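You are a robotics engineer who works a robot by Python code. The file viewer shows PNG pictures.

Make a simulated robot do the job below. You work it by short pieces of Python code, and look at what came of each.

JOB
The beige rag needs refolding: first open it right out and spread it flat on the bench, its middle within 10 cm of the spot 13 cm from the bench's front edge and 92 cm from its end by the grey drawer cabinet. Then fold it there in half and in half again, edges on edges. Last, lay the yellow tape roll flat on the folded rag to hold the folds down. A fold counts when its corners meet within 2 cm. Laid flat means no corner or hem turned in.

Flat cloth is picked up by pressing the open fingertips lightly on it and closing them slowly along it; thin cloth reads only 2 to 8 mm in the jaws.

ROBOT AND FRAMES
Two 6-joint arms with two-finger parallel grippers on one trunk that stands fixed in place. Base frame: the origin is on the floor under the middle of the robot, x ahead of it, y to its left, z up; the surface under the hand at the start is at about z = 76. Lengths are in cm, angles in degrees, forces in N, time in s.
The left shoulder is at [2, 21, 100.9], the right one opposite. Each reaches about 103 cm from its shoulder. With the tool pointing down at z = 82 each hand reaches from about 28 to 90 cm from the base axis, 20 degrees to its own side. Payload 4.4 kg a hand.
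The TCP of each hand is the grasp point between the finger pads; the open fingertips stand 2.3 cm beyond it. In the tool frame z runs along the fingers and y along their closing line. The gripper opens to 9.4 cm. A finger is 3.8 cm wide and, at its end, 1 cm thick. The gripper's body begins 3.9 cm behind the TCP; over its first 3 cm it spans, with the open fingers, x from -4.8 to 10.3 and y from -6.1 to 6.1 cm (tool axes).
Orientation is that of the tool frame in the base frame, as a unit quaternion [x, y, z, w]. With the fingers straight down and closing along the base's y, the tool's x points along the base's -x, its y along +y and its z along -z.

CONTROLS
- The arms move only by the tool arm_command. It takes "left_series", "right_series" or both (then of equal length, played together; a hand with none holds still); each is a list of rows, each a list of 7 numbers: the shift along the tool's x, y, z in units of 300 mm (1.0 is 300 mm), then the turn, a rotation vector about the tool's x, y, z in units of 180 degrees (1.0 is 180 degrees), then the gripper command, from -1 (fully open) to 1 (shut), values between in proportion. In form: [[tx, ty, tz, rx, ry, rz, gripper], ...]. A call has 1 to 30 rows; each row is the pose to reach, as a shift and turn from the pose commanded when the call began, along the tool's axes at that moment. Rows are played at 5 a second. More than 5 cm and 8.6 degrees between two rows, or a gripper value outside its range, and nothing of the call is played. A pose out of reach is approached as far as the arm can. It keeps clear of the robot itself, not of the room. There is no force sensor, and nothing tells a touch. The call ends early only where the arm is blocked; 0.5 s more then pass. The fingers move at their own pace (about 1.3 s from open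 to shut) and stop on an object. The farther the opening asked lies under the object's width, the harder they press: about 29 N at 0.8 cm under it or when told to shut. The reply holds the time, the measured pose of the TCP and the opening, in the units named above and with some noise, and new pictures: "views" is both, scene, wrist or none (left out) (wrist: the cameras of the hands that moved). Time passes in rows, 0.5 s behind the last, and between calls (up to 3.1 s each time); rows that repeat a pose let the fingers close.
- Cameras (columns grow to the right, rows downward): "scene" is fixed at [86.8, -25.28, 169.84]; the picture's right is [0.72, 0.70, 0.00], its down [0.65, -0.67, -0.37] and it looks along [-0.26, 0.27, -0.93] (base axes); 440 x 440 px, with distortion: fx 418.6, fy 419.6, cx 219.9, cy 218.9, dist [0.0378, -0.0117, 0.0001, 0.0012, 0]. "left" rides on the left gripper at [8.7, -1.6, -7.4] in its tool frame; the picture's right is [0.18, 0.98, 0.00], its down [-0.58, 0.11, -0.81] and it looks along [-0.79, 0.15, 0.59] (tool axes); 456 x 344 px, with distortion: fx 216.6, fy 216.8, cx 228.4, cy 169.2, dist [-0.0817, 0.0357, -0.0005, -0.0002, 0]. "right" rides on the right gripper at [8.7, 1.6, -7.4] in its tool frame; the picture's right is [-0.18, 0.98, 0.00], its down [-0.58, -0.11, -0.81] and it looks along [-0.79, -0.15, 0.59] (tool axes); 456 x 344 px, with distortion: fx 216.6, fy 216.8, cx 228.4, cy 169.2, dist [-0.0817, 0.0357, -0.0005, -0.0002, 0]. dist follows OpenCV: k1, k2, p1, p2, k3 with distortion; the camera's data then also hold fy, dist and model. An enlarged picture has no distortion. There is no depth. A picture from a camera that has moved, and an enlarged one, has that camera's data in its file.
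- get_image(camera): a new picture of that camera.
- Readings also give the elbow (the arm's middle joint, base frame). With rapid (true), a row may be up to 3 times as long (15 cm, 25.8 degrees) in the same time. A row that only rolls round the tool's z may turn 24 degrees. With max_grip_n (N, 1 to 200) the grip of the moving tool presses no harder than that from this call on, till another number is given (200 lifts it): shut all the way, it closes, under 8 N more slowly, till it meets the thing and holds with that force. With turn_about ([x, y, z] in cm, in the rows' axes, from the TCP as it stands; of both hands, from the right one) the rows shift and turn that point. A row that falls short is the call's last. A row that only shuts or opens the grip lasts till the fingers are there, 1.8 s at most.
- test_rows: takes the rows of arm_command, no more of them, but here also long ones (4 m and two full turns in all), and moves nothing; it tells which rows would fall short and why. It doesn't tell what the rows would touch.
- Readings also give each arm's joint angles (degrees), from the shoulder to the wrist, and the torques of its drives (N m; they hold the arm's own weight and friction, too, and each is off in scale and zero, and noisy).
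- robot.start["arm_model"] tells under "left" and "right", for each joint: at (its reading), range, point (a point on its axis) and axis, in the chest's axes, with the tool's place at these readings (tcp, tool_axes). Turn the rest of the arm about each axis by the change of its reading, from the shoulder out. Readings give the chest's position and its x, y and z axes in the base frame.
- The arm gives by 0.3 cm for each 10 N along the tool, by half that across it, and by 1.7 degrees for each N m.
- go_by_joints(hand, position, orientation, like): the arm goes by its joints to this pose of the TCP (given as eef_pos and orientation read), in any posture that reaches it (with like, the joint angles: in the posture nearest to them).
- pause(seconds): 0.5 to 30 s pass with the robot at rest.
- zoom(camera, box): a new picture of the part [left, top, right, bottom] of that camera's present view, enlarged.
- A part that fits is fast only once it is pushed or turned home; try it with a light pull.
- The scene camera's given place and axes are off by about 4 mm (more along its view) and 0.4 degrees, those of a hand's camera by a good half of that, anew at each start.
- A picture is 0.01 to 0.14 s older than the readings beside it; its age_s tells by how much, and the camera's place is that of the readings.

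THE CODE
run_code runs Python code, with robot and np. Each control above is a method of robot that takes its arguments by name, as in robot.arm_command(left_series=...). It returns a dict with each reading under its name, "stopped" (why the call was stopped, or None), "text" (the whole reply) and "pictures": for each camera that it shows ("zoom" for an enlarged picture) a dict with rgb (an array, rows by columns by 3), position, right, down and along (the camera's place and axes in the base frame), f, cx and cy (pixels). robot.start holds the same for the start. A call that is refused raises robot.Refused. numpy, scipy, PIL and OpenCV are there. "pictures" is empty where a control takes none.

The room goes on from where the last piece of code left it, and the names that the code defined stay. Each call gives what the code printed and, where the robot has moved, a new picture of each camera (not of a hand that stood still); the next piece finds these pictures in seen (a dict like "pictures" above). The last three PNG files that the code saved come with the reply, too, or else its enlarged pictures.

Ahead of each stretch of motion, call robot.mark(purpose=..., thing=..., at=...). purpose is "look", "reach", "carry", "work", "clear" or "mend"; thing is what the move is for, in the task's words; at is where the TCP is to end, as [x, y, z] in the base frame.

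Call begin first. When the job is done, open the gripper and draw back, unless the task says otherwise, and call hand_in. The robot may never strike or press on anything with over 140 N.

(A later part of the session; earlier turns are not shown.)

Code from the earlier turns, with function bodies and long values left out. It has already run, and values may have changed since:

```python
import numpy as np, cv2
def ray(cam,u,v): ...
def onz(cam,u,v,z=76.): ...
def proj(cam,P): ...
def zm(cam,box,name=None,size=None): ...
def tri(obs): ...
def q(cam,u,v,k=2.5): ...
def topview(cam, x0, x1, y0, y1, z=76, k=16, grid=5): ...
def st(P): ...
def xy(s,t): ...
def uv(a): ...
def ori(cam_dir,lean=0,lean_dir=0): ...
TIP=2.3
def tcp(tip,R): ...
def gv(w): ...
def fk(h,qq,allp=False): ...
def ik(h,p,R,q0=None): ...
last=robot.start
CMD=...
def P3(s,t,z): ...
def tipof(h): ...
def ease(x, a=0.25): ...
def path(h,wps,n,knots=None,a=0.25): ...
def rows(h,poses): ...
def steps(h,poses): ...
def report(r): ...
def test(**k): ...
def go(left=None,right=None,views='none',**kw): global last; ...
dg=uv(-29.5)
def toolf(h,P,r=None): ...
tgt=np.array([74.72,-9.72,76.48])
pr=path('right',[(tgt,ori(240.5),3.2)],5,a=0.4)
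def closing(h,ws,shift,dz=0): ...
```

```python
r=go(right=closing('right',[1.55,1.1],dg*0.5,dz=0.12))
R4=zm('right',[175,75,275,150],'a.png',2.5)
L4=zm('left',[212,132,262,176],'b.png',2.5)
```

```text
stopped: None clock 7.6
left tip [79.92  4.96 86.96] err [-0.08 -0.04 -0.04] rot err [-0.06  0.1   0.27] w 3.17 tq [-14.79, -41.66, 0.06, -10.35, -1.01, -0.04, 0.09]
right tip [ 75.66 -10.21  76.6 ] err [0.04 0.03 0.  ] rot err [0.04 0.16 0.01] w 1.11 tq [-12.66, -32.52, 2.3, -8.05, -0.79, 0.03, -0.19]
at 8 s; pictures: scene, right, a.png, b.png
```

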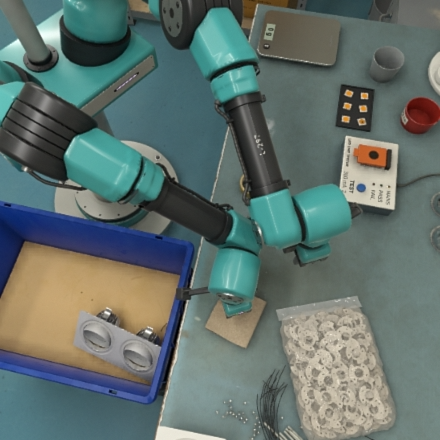

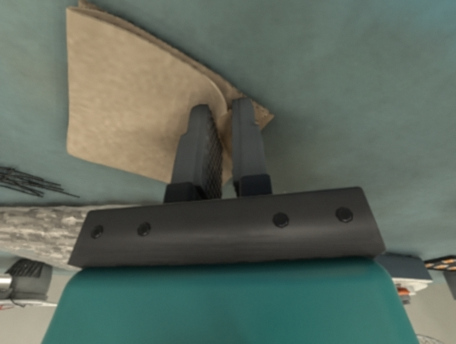

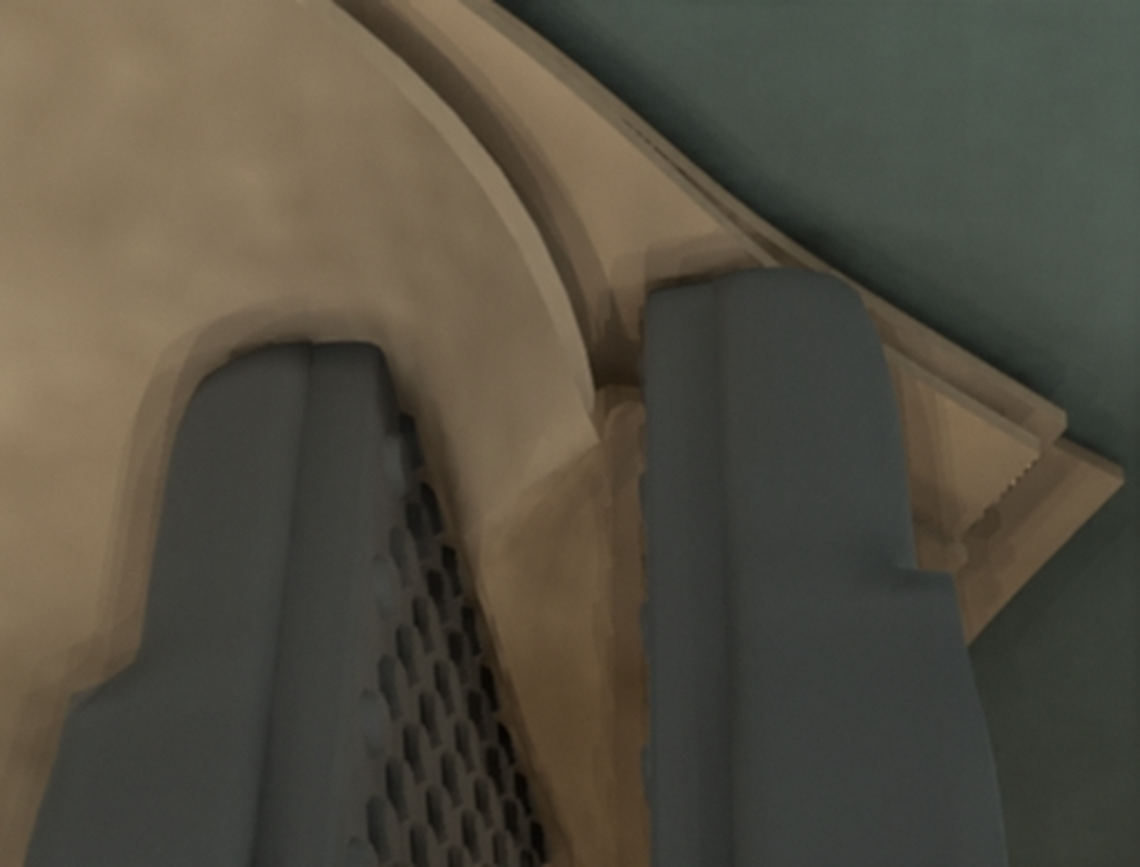

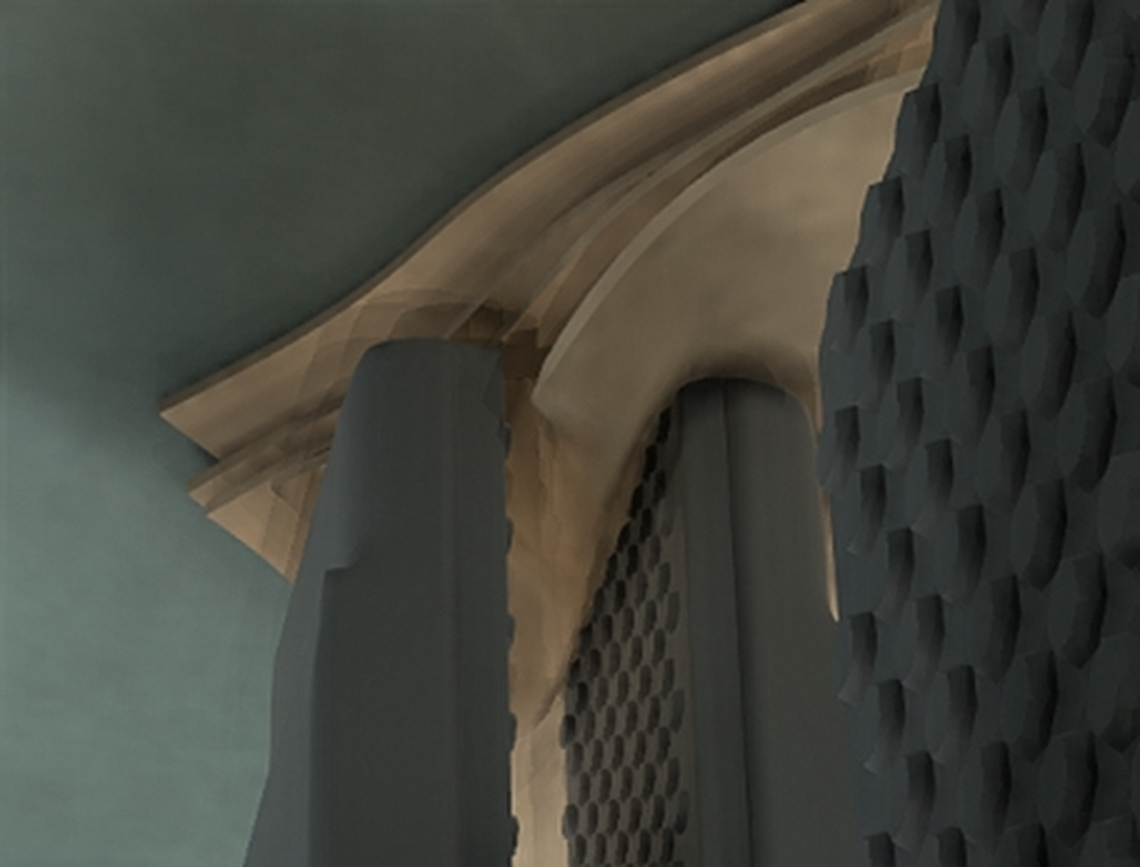

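```python
ps=closing('right',[0.7,0.0,0.0],dg*0.4,dz=0.06)
r=go(right=ps)
R4=zm('right',[175,75,275,150],'c.png',2.5)
pr=path('right',[(tipof('right')+np.array([0,0,2.5])+dg*1.0,CMD['right']['R'],0)],4,a=0.4)
robot.mark(purpose='work',thing='beige rag, lift the top corner',at=[float(x) for x in pr[-1][0]])
r=go(right=pr)
R5=zm('right',[130,30,300,160],'a.png',2.5)
L5=zm('left',[190,120,270,190],'b.png',2.5)
```

```text
stopped: None clock 8.9
left tip [79.92  4.96 86.96] err [-0.08 -0.04 -0.04] rot err [-0.06  0.1   0.27] w 3.17 tq [-14.58, -41.53, 0.22, -9.96, -0.94, -0.08, 0.11]
right tip [ 76.08 -10.5   76.47] err [ 0.07 -0.05 -0.19] rot err [0.04 0.16 0.01] w 0.27 tq [-13.16, -33.33, 2.4, -8.38, -0.8, 0.0, -0.19]
stopped: None clock 10.0
left tip [79.92  4.96 86.96] err [-0.08 -0.04 -0.04] rot err [-0.06  0.1   0.27] w 3.17 tq [-14.26, -41.55, 0.34, -9.95, -0.96, -0.05, 0.06]
right tip [ 77.01 -11.01  79.18] err [ 0.13 -0.06  0.02] rot err [0.04 0.16 0.01] w 0.27 tq [-13.25, -32.97, 2.55, -8.86, -0.76, 0.05, -0.15]
at 10 s; pictures: scene, right, c.png, a.png, b.png
```

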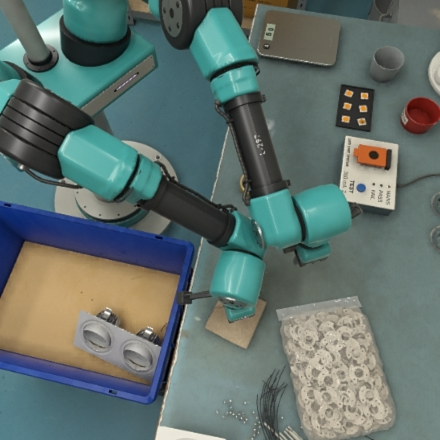

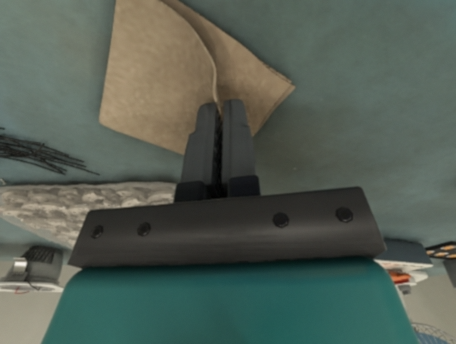

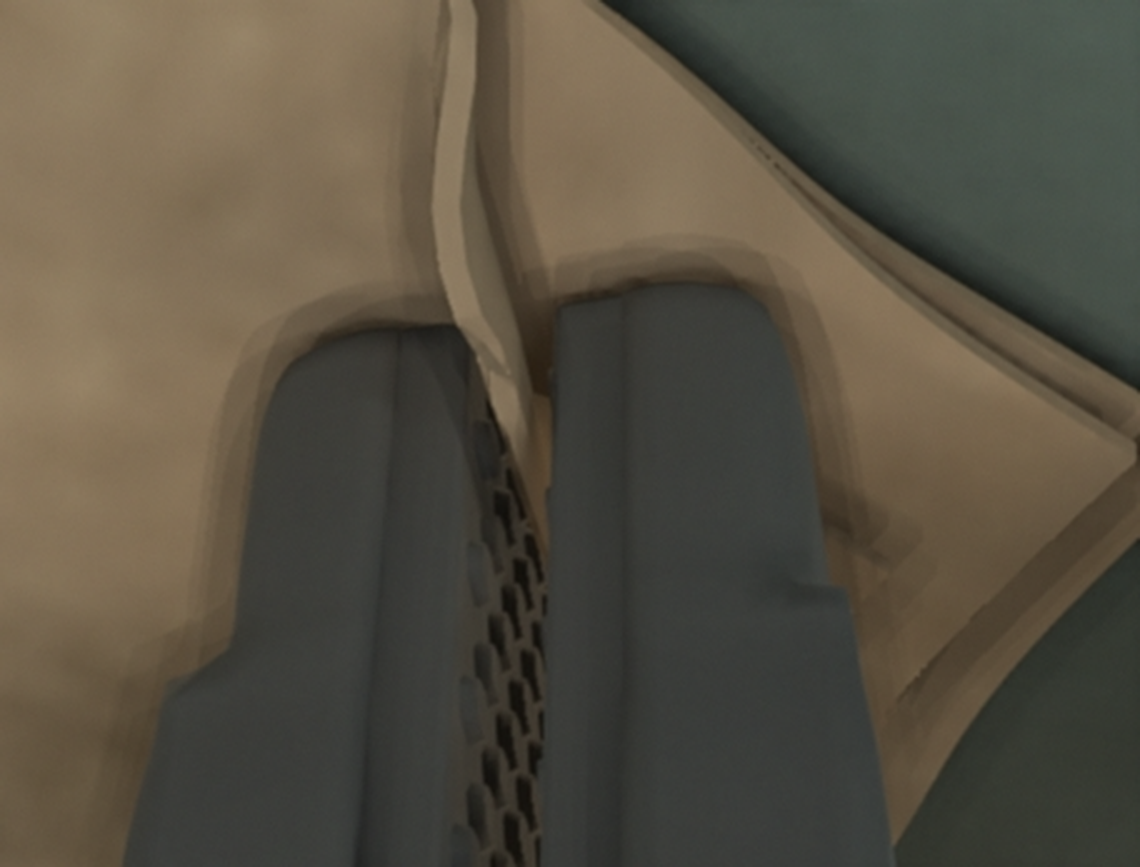

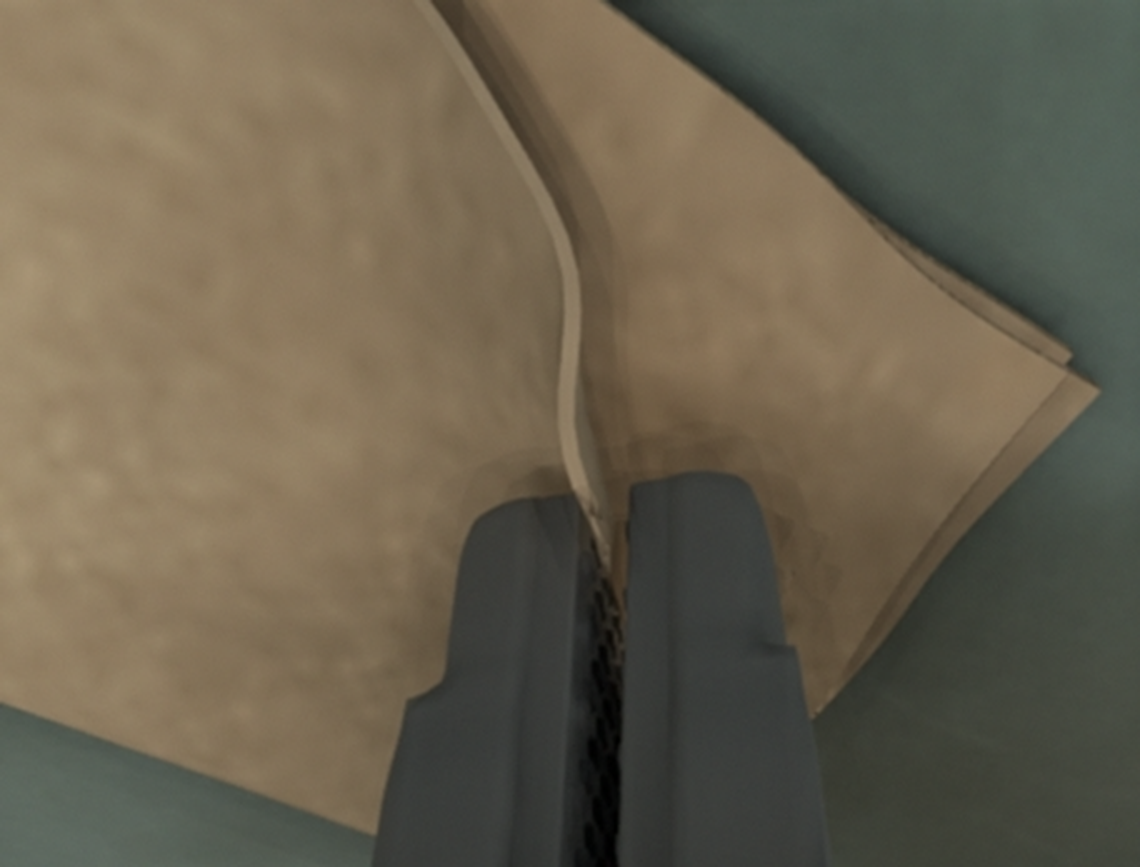

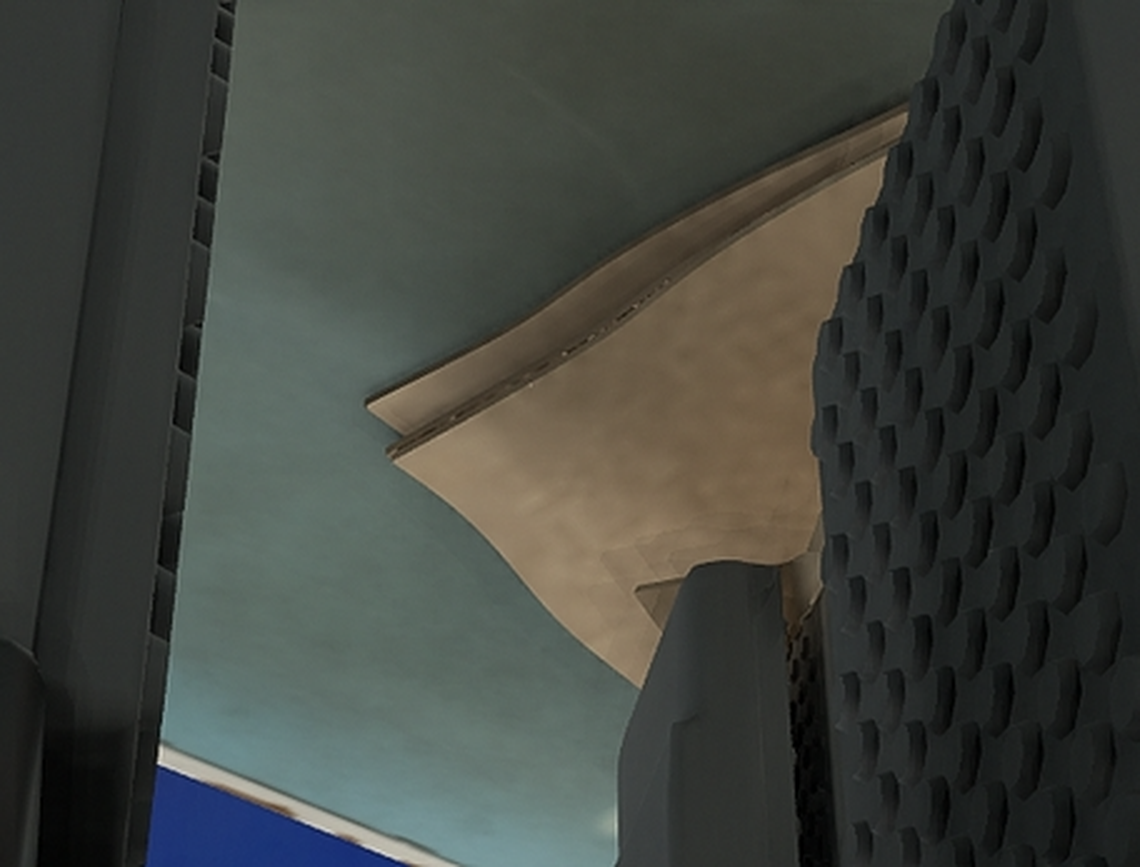

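```python
print('L2 corner',tri([q(R5,1067,369),q(L5,393,461)]),'L4',tri([q(R5,1100,391),q(L5,366,404)]))
A2=tri([q(R5,1067,369),q(L5,393,461)])[0]
def pose(tip,R,w): return (tcp(tip,R),R,w)
for a,hh,lean,ld in [(11,4.5,45,-75),(11,4.5,55,-75),(11,4.5,60,-85),(12,4.5,55,-85),(10,4.5,55,-80)]:
    Rr=ori(ld-90,lean,ld); tr=A2+a*uv(-38)+[0,0,hh]
    Rl=ori(60.5); tl=A2+2.6*dg
    qq,e=ik('right',tcp(tr,Rr),Rr,last['right_joint angles'])
    pr=[pose(tr,Rr,0)]*3; pl=[(CMD['left']['p'],Rl,3.2),pose(tl+[0,0,4],Rl,3.2),pose(tl,Rl,3.2)]
    t=robot.test_rows(left_series=rows('left',pl),right_series=rows('right',pr))['text']
    print(a,hh,lean,ld,tr,np.round(qq),round(e,2),t)
```

```text
L2 corner (array([73.14, -9.3 , 76.53]), [0.05, 0.05]) L4 (array([73.05, -8.62, 76.17]), [0.05, 0.05])
11 4.5 45 -75 [ 81.81 -16.07  81.03] [  3.  84.   0.  13.  23.  95. -16.] 0.0 every row is in reach
11 4.5 55 -75 [ 81.81 -16.07  81.03] [  5.  88.   0.   6.  32. 101. -15.] 0.77 right hand would fall short: row 1, 2, 3 (row 1: the arm is stretched; short by 1.5 cm and 11.0 degrees; no clear posture reaches the last pose from here; it does with the tool turned by [4.0, -17.0, -25.0] degrees about the base axes)
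11 4.5 60 -85 [ 81.81 -16.07  81.03] [  7.  80.   0.  25.  39.  87. -17.] 0.0 every row is in reach
12 4.5 55 -85 [ 82.6  -16.69  81.03] [  6.  80.   0.  21.  34.  88. -14.] 0.0 every row is in reach
10 4.5 55 -80 [ 81.02 -15.46  81.03] [  5.  79.   0.  25.  33.  89. -18.] 0.0 every row is in reach
at 10 s; pictures: scene
```

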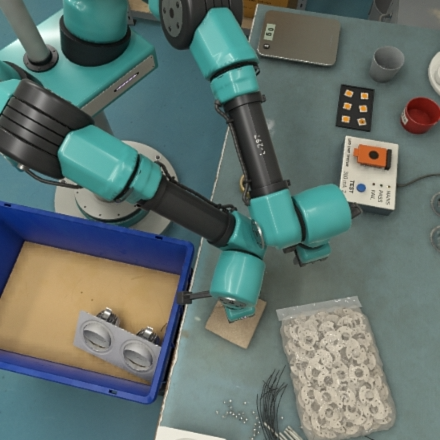

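```python
for a,hh,lean,ld in [(10,4,10,-80),(10,4,25,-80),(10,4,35,-80),(10,4,42,-80),(8,4,50,-82),(10,4,50,-82)]:
    Rr=ori(ld-90,lean,ld); tr=A2+a*uv(-38)+[0,0,hh]
    Rl=ori(60.5); tl=A2+2.6*dg
    pr=[pose(tr,Rr,0)]*3; pl=[(CMD['left']['p'],Rl,3.2),pose(tl+[0,0,4],Rl,3.2),pose(tl,Rl,3.2)]
    t=robot.test_rows(left_series=rows('left',pl),right_series=rows('right',pr))['text']
    print(a,hh,lean,ld,t)
```

```text
10 4 10 -80 left hand would fall short: row 2, 3 (row 2: the arm would meet the other arm; short by 12.6 cm and 0.0 degrees; no clear posture reaches the last pose from here)
10 4 25 -80 left hand would fall short: row 2, 3 (row 2: the arm would meet the other arm; short by 5.5 cm and 0.0 degrees; no clear posture reaches the last pose from here)
10 4 35 -80 left hand would fall short: row 2 (row 2: the arm would meet the other arm; short by 0.7 cm and 0.0 degrees; no clear posture reaches the last pose from here)
10 4 42 -80 every row is in reach
8 4 50 -82 every row is in reach
10 4 50 -82 every row is in reach
at 10 s; pictures: scene
```

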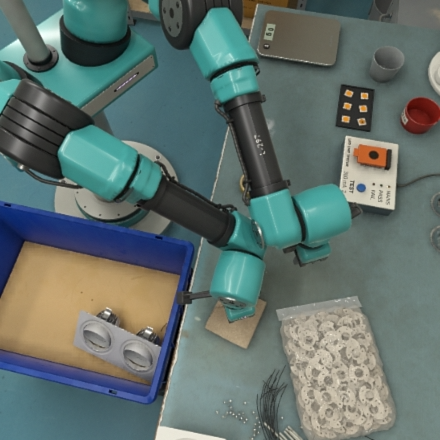

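```python
Rr=ori(-172,50,-82); tr=A2+9.7*uv(-36)+[0,0,3.8]
pr=path('right',[(tr,Rr,0)],12,a=0.3); pr+= [pr[-1]]*2
pl=path('left',[(A2+2.5*dg+[0,0,3.5],ori(60.5),3.2)],14,a=0.4)
test(left=pl,right=pr)
```

```text
left max step [2.1 0. ]
right max step [0.91 8.48]
left hand would fall short: row 2, 3, 4 (row 2: the arm would meet the other arm; short by 0.3 cm and 0.0 degrees; no clear posture reaches the last pose from here)
at 10 s; pictures: scene
```

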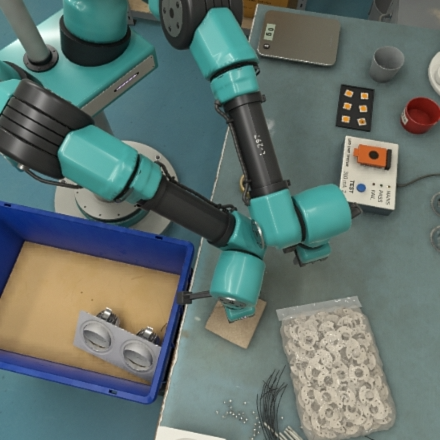

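```python
def hold(h,n): return [(CMD[h]['p'].copy(),CMD[h]['R'].copy(),CMD[h]['w'])]*n
def ok(**k):
    for h,ps in k.items(): print(h,'max step',np.round(steps(h,ps),2))
    t=robot.test_rows(**{h+'_series':rows(h,ps) for h,ps in k.items()})['text']; print(t); return t.startswith('every row')
pr=path('right',[(tr,Rr,0)],13,a=0.3); pr+= [pr[-1]]*4
pl=hold('left',6)+path('left',[(A2+2.5*dg+[0,0,3.5],ori(60.5),3.2)],11,a=0.4)
if ok(left=pl,right=pr):
    robot.mark(purpose='work',thing='beige rag, peel back the top corner and reach for the next',at=[float(x) for x in pr[-1][0]])
    r=go(left=pl,right=pr)
    L6=zm('left',[150,30,330,165],'a.png',2.5)
    R6=zm('right',[130,0,400,200],'b.png',2.5)
```

```text
left max step [2.68 0.  ]
right max step [0.84 7.83]
every row is in reach
stopped: None clock 13.7
left tip [ 75.25 -10.64  79.96] err [-0.06 -0.11 -0.07] rot err [ 0.04  0.16 -0.09] w 3.17 tq [-13.86, -43.78, 0.24, -9.54, -0.92, -0.09, 0.07]
right tip [ 81.03 -15.01  80.29] err [ 0.05 -0.01 -0.05] rot err [ 0.21 -0.07  0.06] w 0.27 tq [-14.32, -35.97, 2.66, -9.97, 0.3, 0.4, -0.13]
at 14 s; pictures: scene, right, left, a.png, b.png
```

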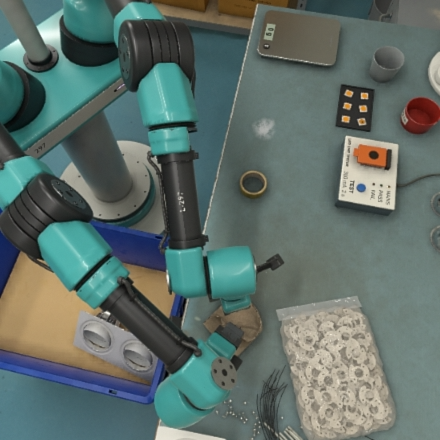

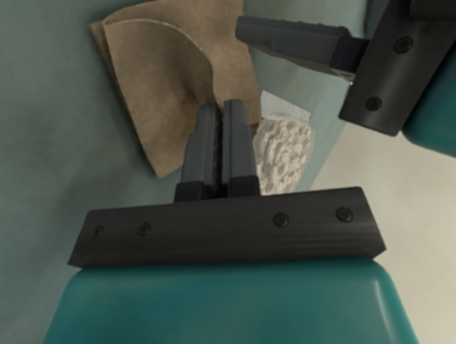

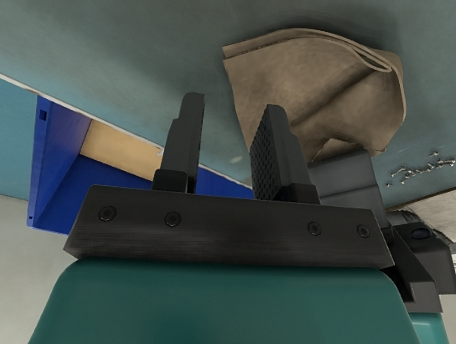

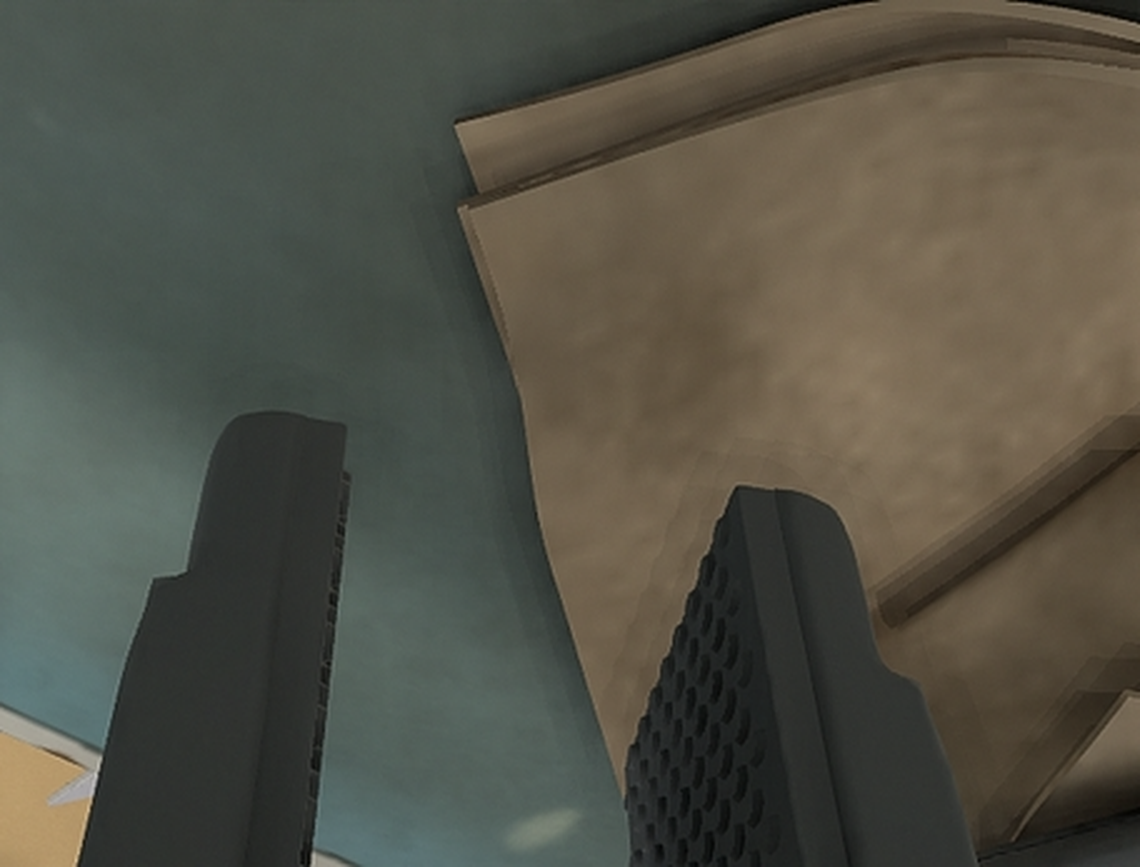

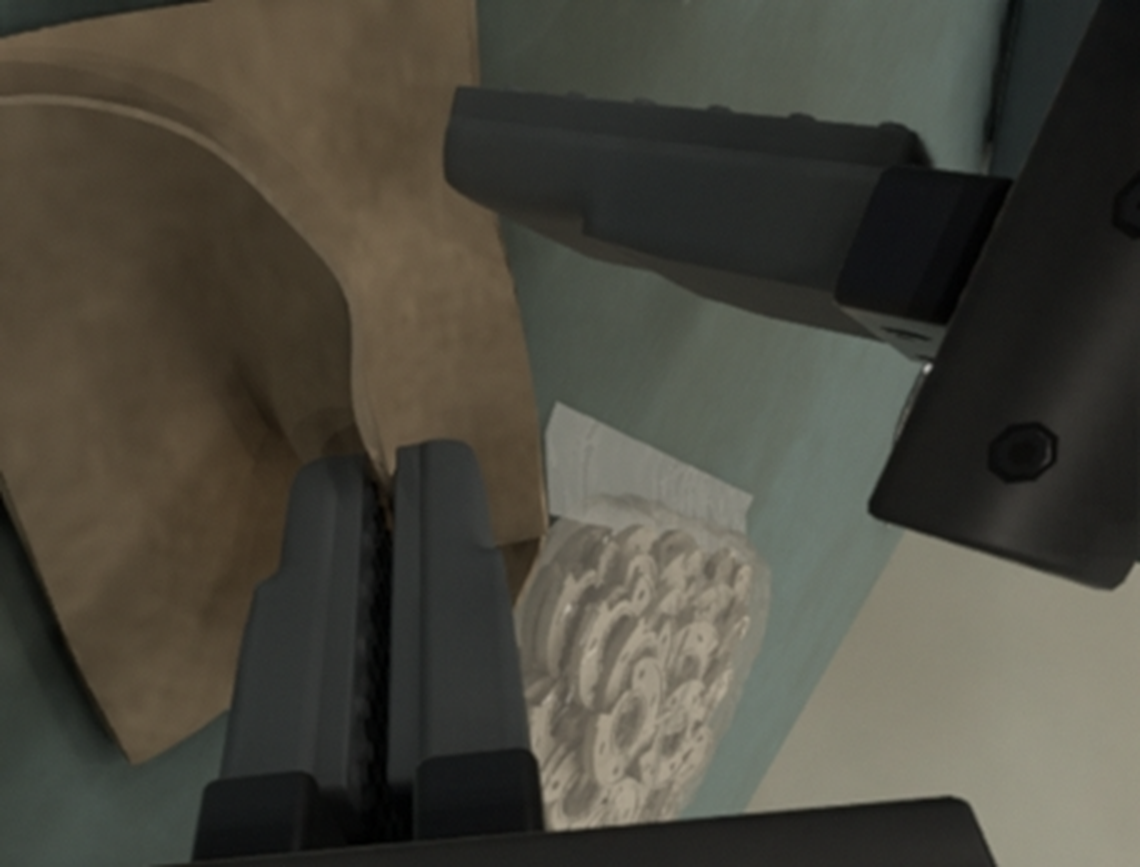

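```python
A2=onz(*q(L6,468,210),76.53); e1=onz(*q(L6,800,105),76.53); e2=onz(*q(L6,600,730),76.53)
a1=np.degrees(np.arctan2(*(e1-A2)[1::-1])); a2=np.degrees(np.arctan2(*(e2-A2)[1::-1]))
print(A2,a1,a2,onz(*q(L6,456,124),76.17))
tgt=np.r_[(A2+2.55*dg)[:2]+[0.06,0.08],76.53]
pl=path('left',[(tgt,ori(60.5),3.2)],5,a=0.4)
if ok(left=pl):
    robot.mark(purpose='reach',thing='beige rag, second corner',at=[float(x) for x in pl[-1][0]])
    r=go(left=pl)
    L7=zm('left',[160,60,300,165],'a.png',2.5)
    R7=zm('right',[170,0,300,100],'b.png',2.5)
```

```text
[75.82 -8.14 76.53] -1.5958334675623542 -95.63584947344557 [75.92 -7.51 76.17]
left max step [1.54 0.  ]
every row is in reach
stopped: None clock 15.2
left tip [78.18 -9.3  76.6 ] err [0.08 0.02 0.07] rot err [-0.06  0.1  -0.24] w 3.17 tq [-14.34, -44.17, 0.31, -10.38, -1.07, -0.08, 0.03]
right tip [ 81.03 -15.01  80.29] err [ 0.05 -0.01 -0.05] rot err [ 0.21 -0.07  0.06] w 0.27 tq [-14.01, -36.33, 2.02, -9.5, 0.27, 0.35, -0.19]
at 15 s; pictures: scene, left, a.png, b.png
```

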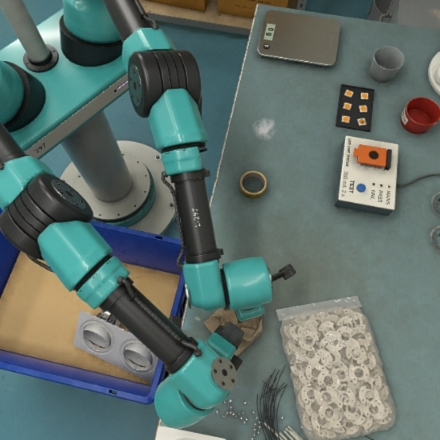

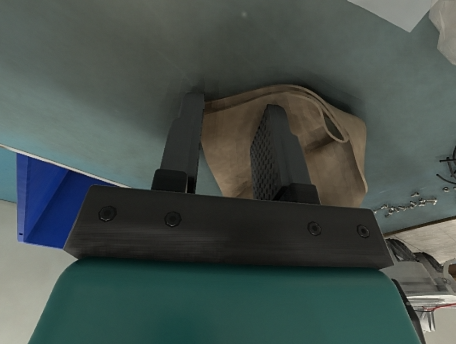

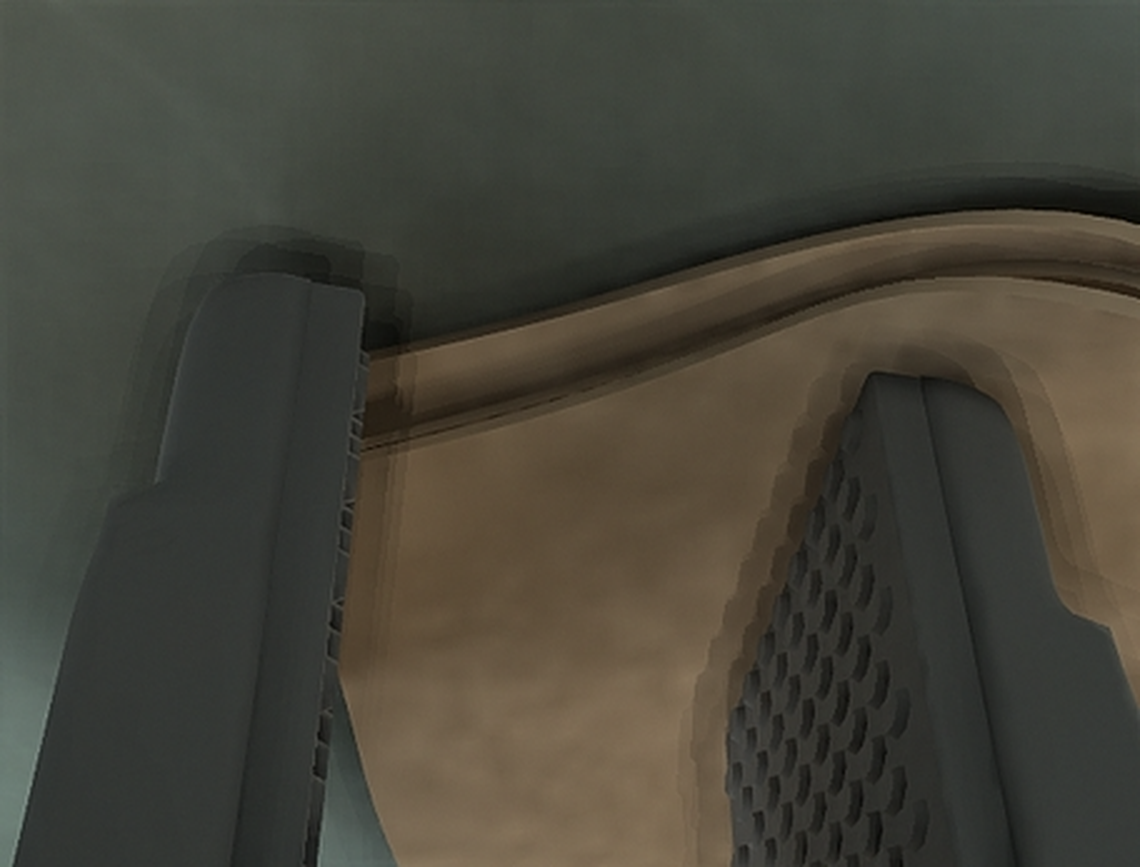

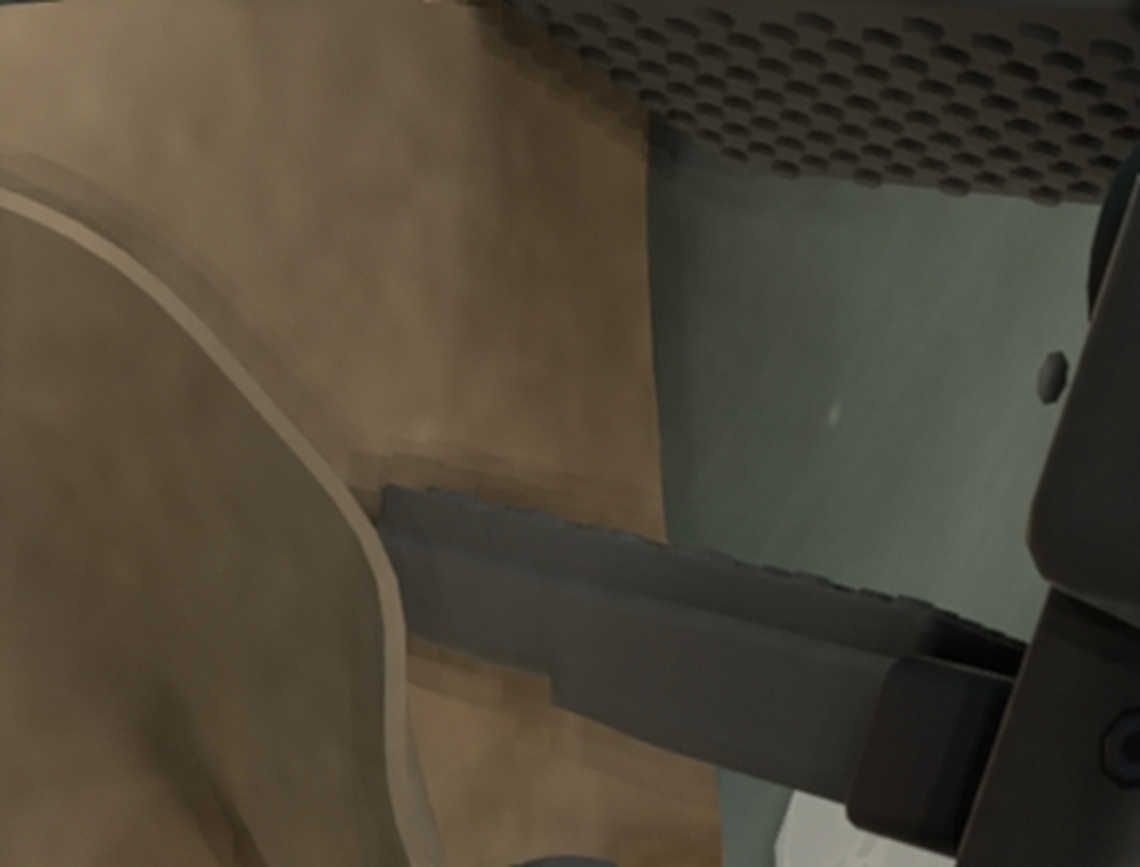

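```python
robot.mark(purpose='work',thing='beige rag, pinch the second corner',at=[float(x) for x in CMD['left']['p']+dg*1.4])
ps=closing('left',[2.8,2.4],dg*0.5); ps=[(p-[0,0,0.1],R,w) for p,R,w in ps]
r=go(left=ps)
L7=zm('left',[160,60,300,165],'a.png',2.5)
R7=zm('right',[170,0,300,100],'b.png',2.5)
```

```text
stopped: None clock 16.1
left tip [78.47 -9.54 76.42] err [ 0.02 -0.02 -0.01] rot err [-0.06  0.1  -0.24] w 2.21 tq [-14.27, -43.2, 0.19, -9.4, -0.98, -0.09, 0.15]
right tip [ 81.02 -15.01  80.29] err [ 0.04 -0.01 -0.05] rot err [ 0.21 -0.07  0.06] w 0.27 tq [-14.31, -35.92, 2.36, -9.93, 0.29, 0.44, -0.08]
at 16 s; pictures: scene, left, a.png, b.png
```

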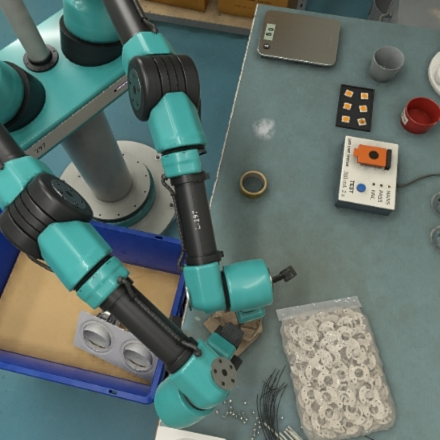

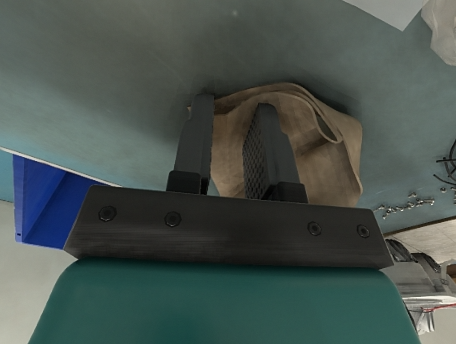

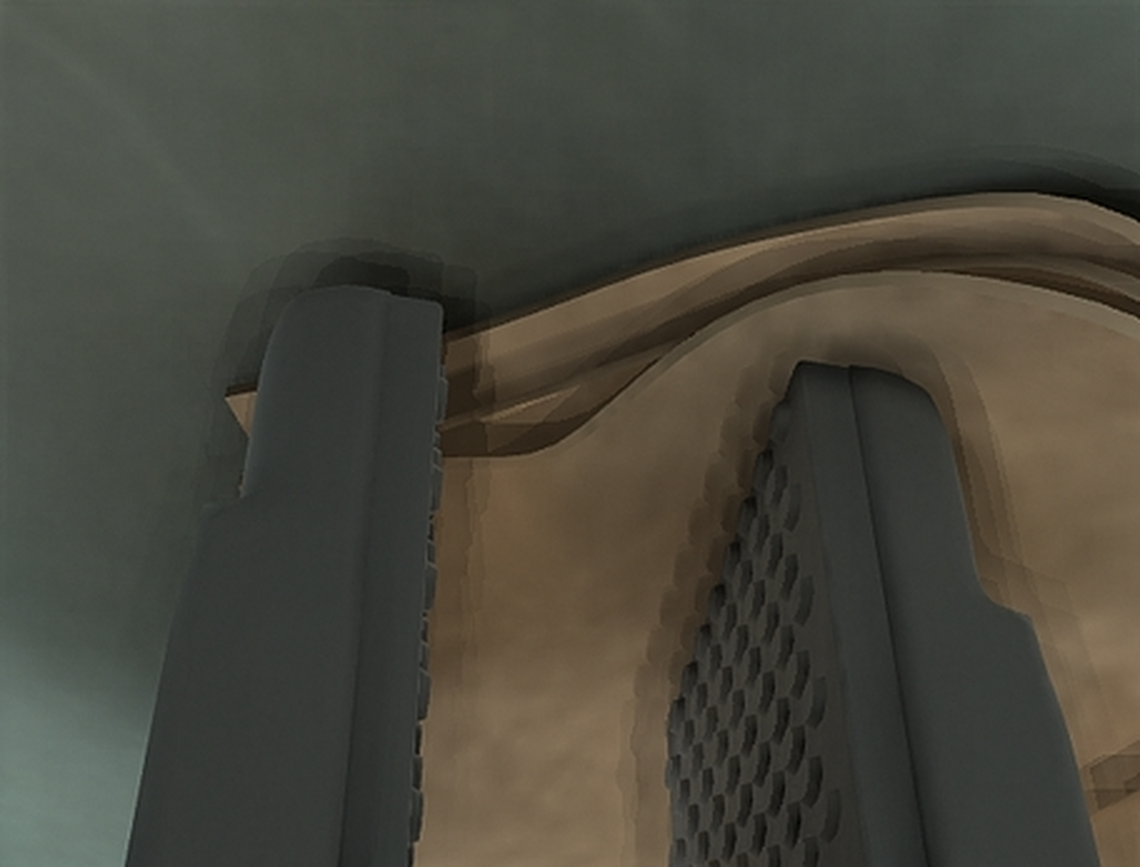

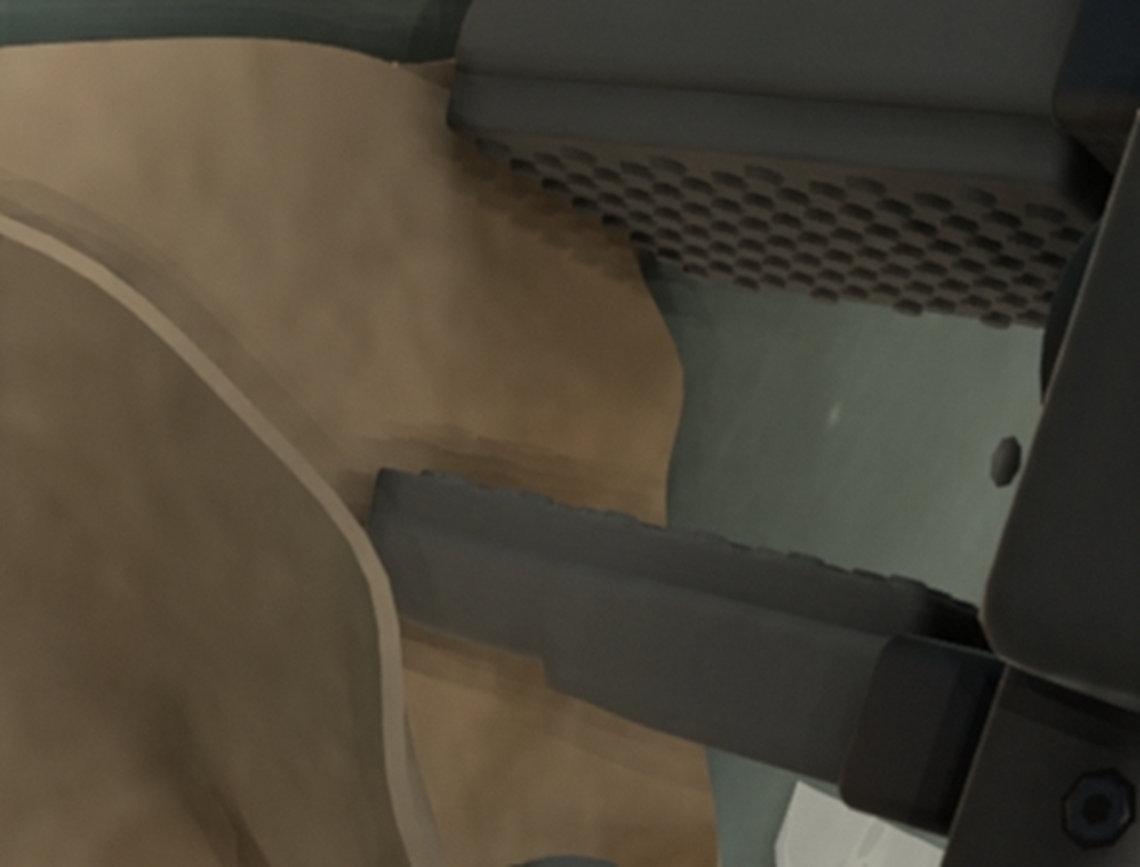

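```python
ps=closing('left',[2.0,1.6,1.2,0.8,0,0],dg*0.45,dz=0.1)
if ok(left=ps):
    r=go(left=ps)
    L7=zm('left',[160,60,300,165],'a.png',2.5)
    R7=zm('right',[170,0,300,100],'b.png',2.5)
```

```text
left max step [0.36 0.  ]
every row is in reach
stopped: None clock 17.5
left tip [ 79.24 -10.13  76.6 ] err [-0.15 -0.08  0.07] rot err [-0.06  0.1  -0.24] w 0.22 tq [-14.55, -43.61, 0.14, -9.77, -1.02, -0.18, 0.11]
right tip [ 81.02 -15.    80.3 ] err [ 0.04 -0.   -0.04] rot err [ 0.21 -0.07  0.06] w 0.27 tq [-14.5, -35.83, 2.39, -9.74, 0.37, 0.34, -0.13]
at 18 s; pictures: scene, left, a.png, b.png
```

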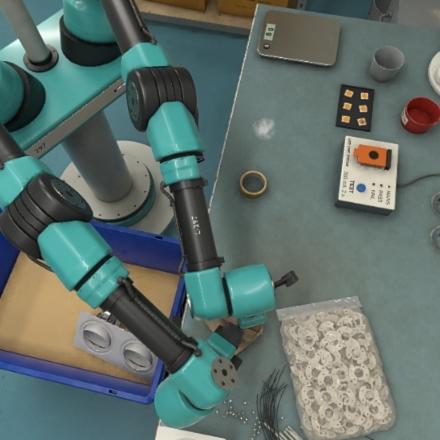

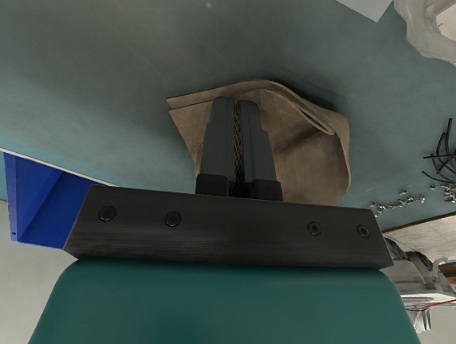

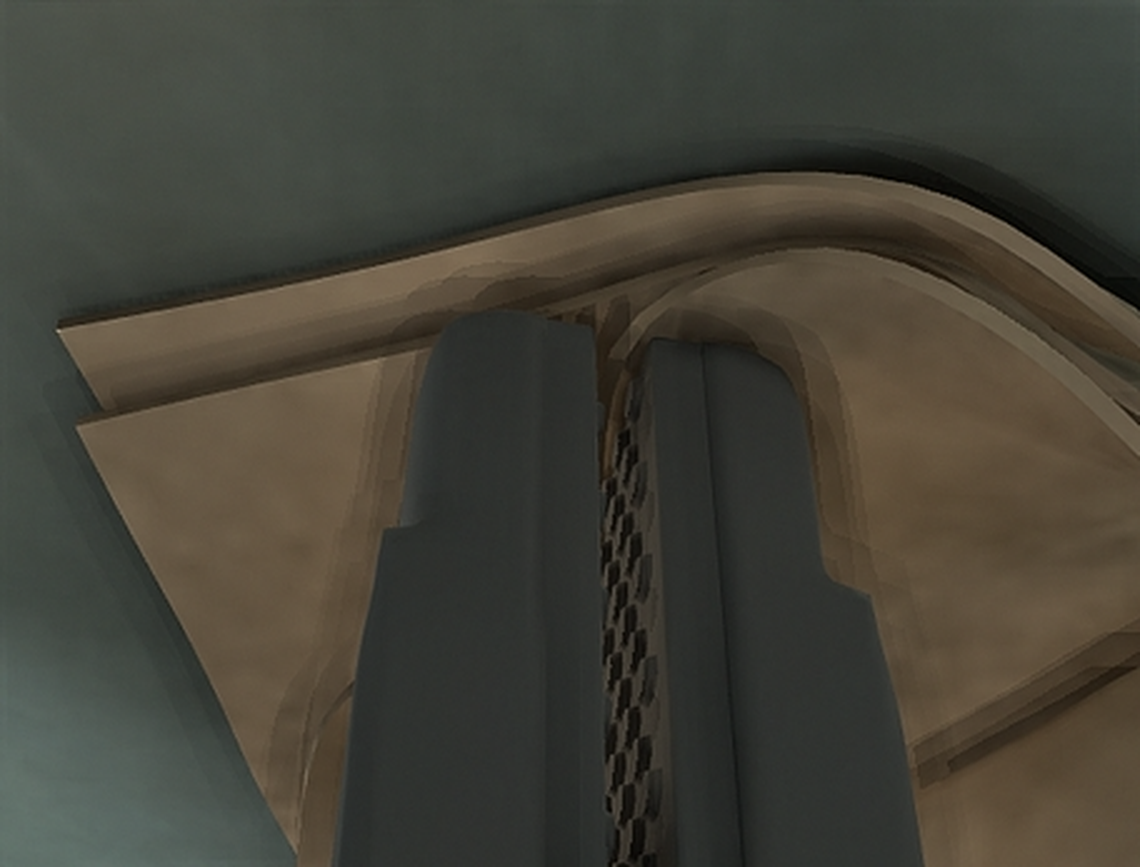

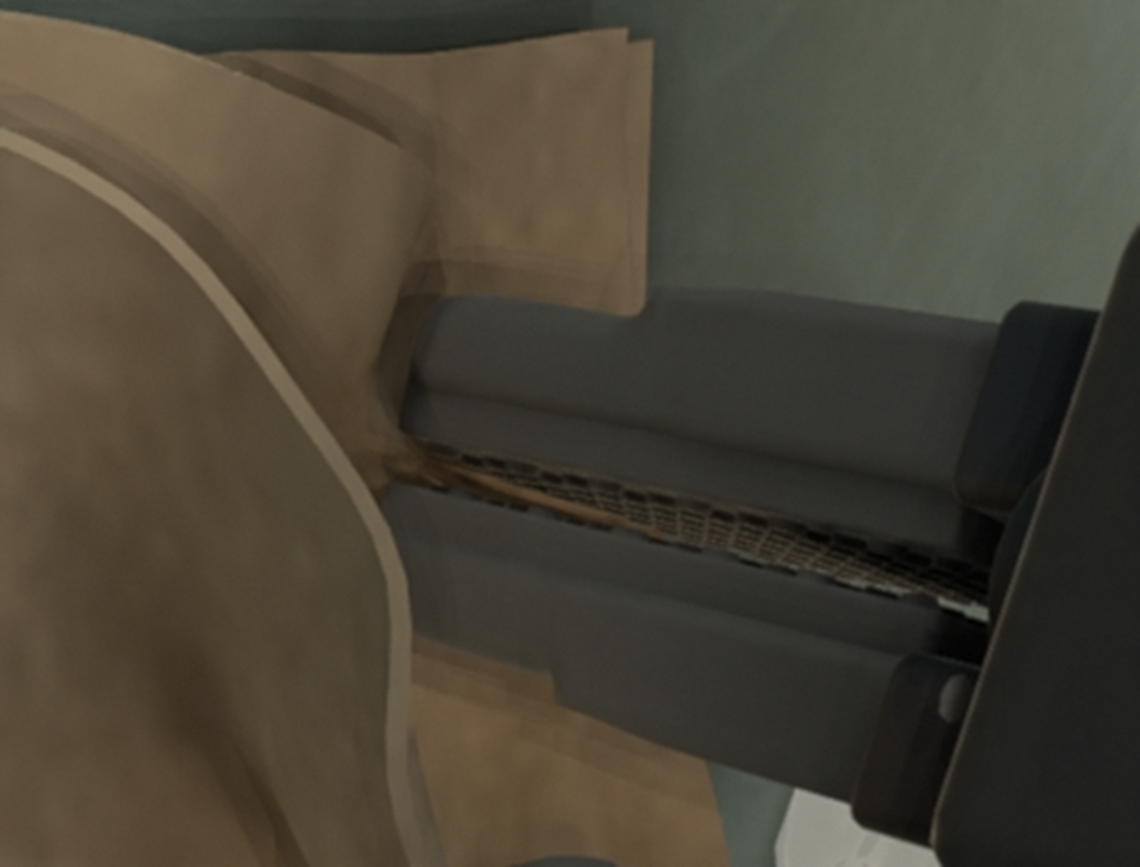

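```python
print(st(tipof('left')),st(tipof('right')))
RL=ori(98,30,175); RR=ori(158,45,-115)
pl=path('left',[(P3(82,14,84),ori(75,12,150),0),(P3(76.5,16.5,93),ori(92,25,168),0),(P3(76,20,98),RL,0)],18)
pr=path('right',[(P3(93.5,13,85),ori(180,50,-92),0),(P3(92,16.5,93),ori(166,47,-106),0),(P3(92,20,98),RR,0)],18)
print([round(float(np.linalg.norm(a[0]+TIP*a[1][:,2]-b[0]-TIP*b[1][:,2])),1) for a,b in zip(pl,pr)])
if ok(left=pl,right=pr):
    robot.mark(purpose='work',thing='beige rag, lift it open',at=[float(x) for x in pr[-1][0]])
    r=go(left=pl,right=pr)
    Zs=zm('scene',[180,190,380,390],'a.png',2.5)
```

```text
[90.42 12.82] [95.46 11.53]
[6.5, 6.9, 7.4, 8.1, 9.0, 9.9, 10.8, 11.7, 12.5, 13.3, 14.2, 14.9, 15.6, 16.0, 16.0, 16.0, 16.0, 16.0]
left max step [2.14 4.14]
right max step [1.53 2.47]
every row is in reach
stopped: None clock 21.6
left tip [77.59  5.85 98.06] err [-0.15 -0.12  0.07] rot err [-0.05  0.29 -0.13] w 0.22 tq [-11.23, -33.32, 0.03, -10.19, -0.85, -0.39, 0.05]
right tip [86.27 -7.73 98.05] err [-0.01 -0.18  0.05] rot err [0.   0.22 0.24] w 0.27 tq [-13.32, -33.89, 2.35, -10.65, -0.09, -0.29, -0.12]
at 22 s; pictures: scene, right, left, a.png
```

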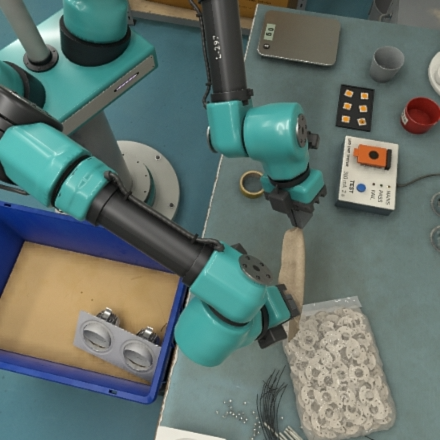

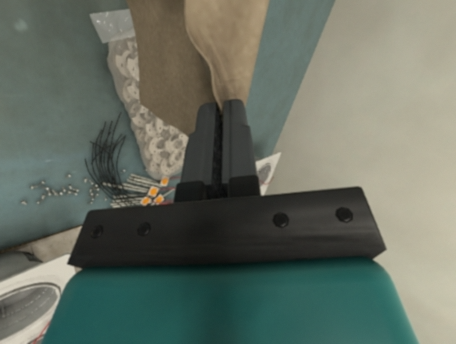

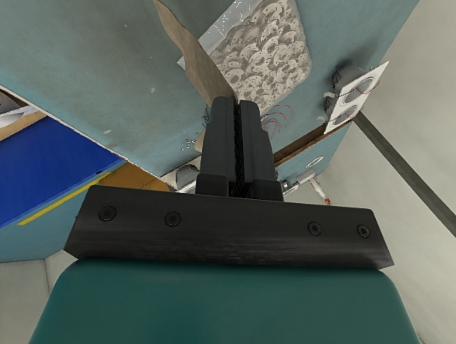

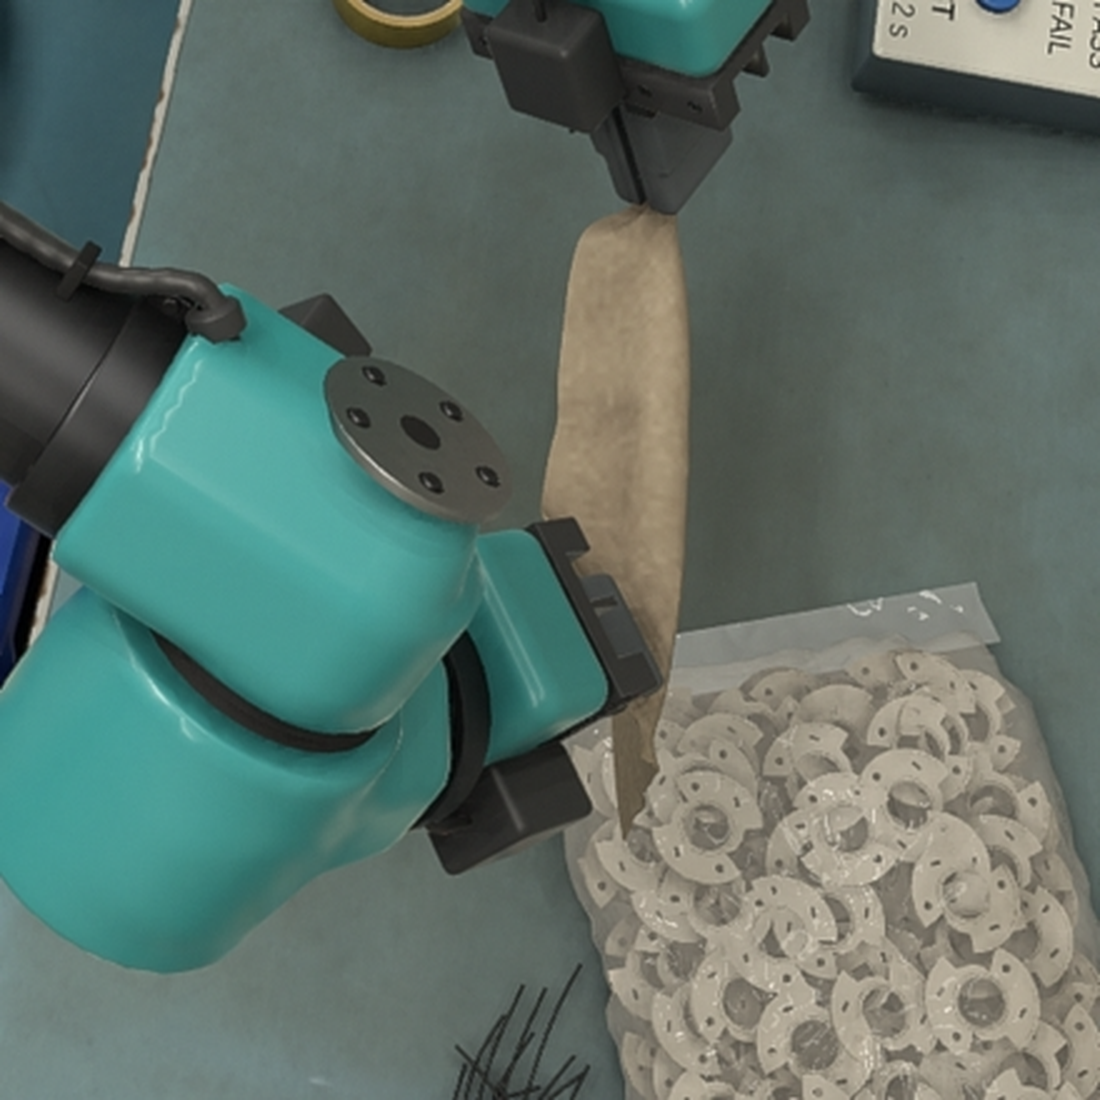

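```python
R8=zm('right',[90,0,300,158],'a.png',2.5)
L8=zm('left',[110,0,300,143],'b.png',2.5)
Zs2=zm('scene',[255,215,330,350],'c.png',2.5)
```

```text
at 24 s; pictures: a.png, b.png, c.png
```

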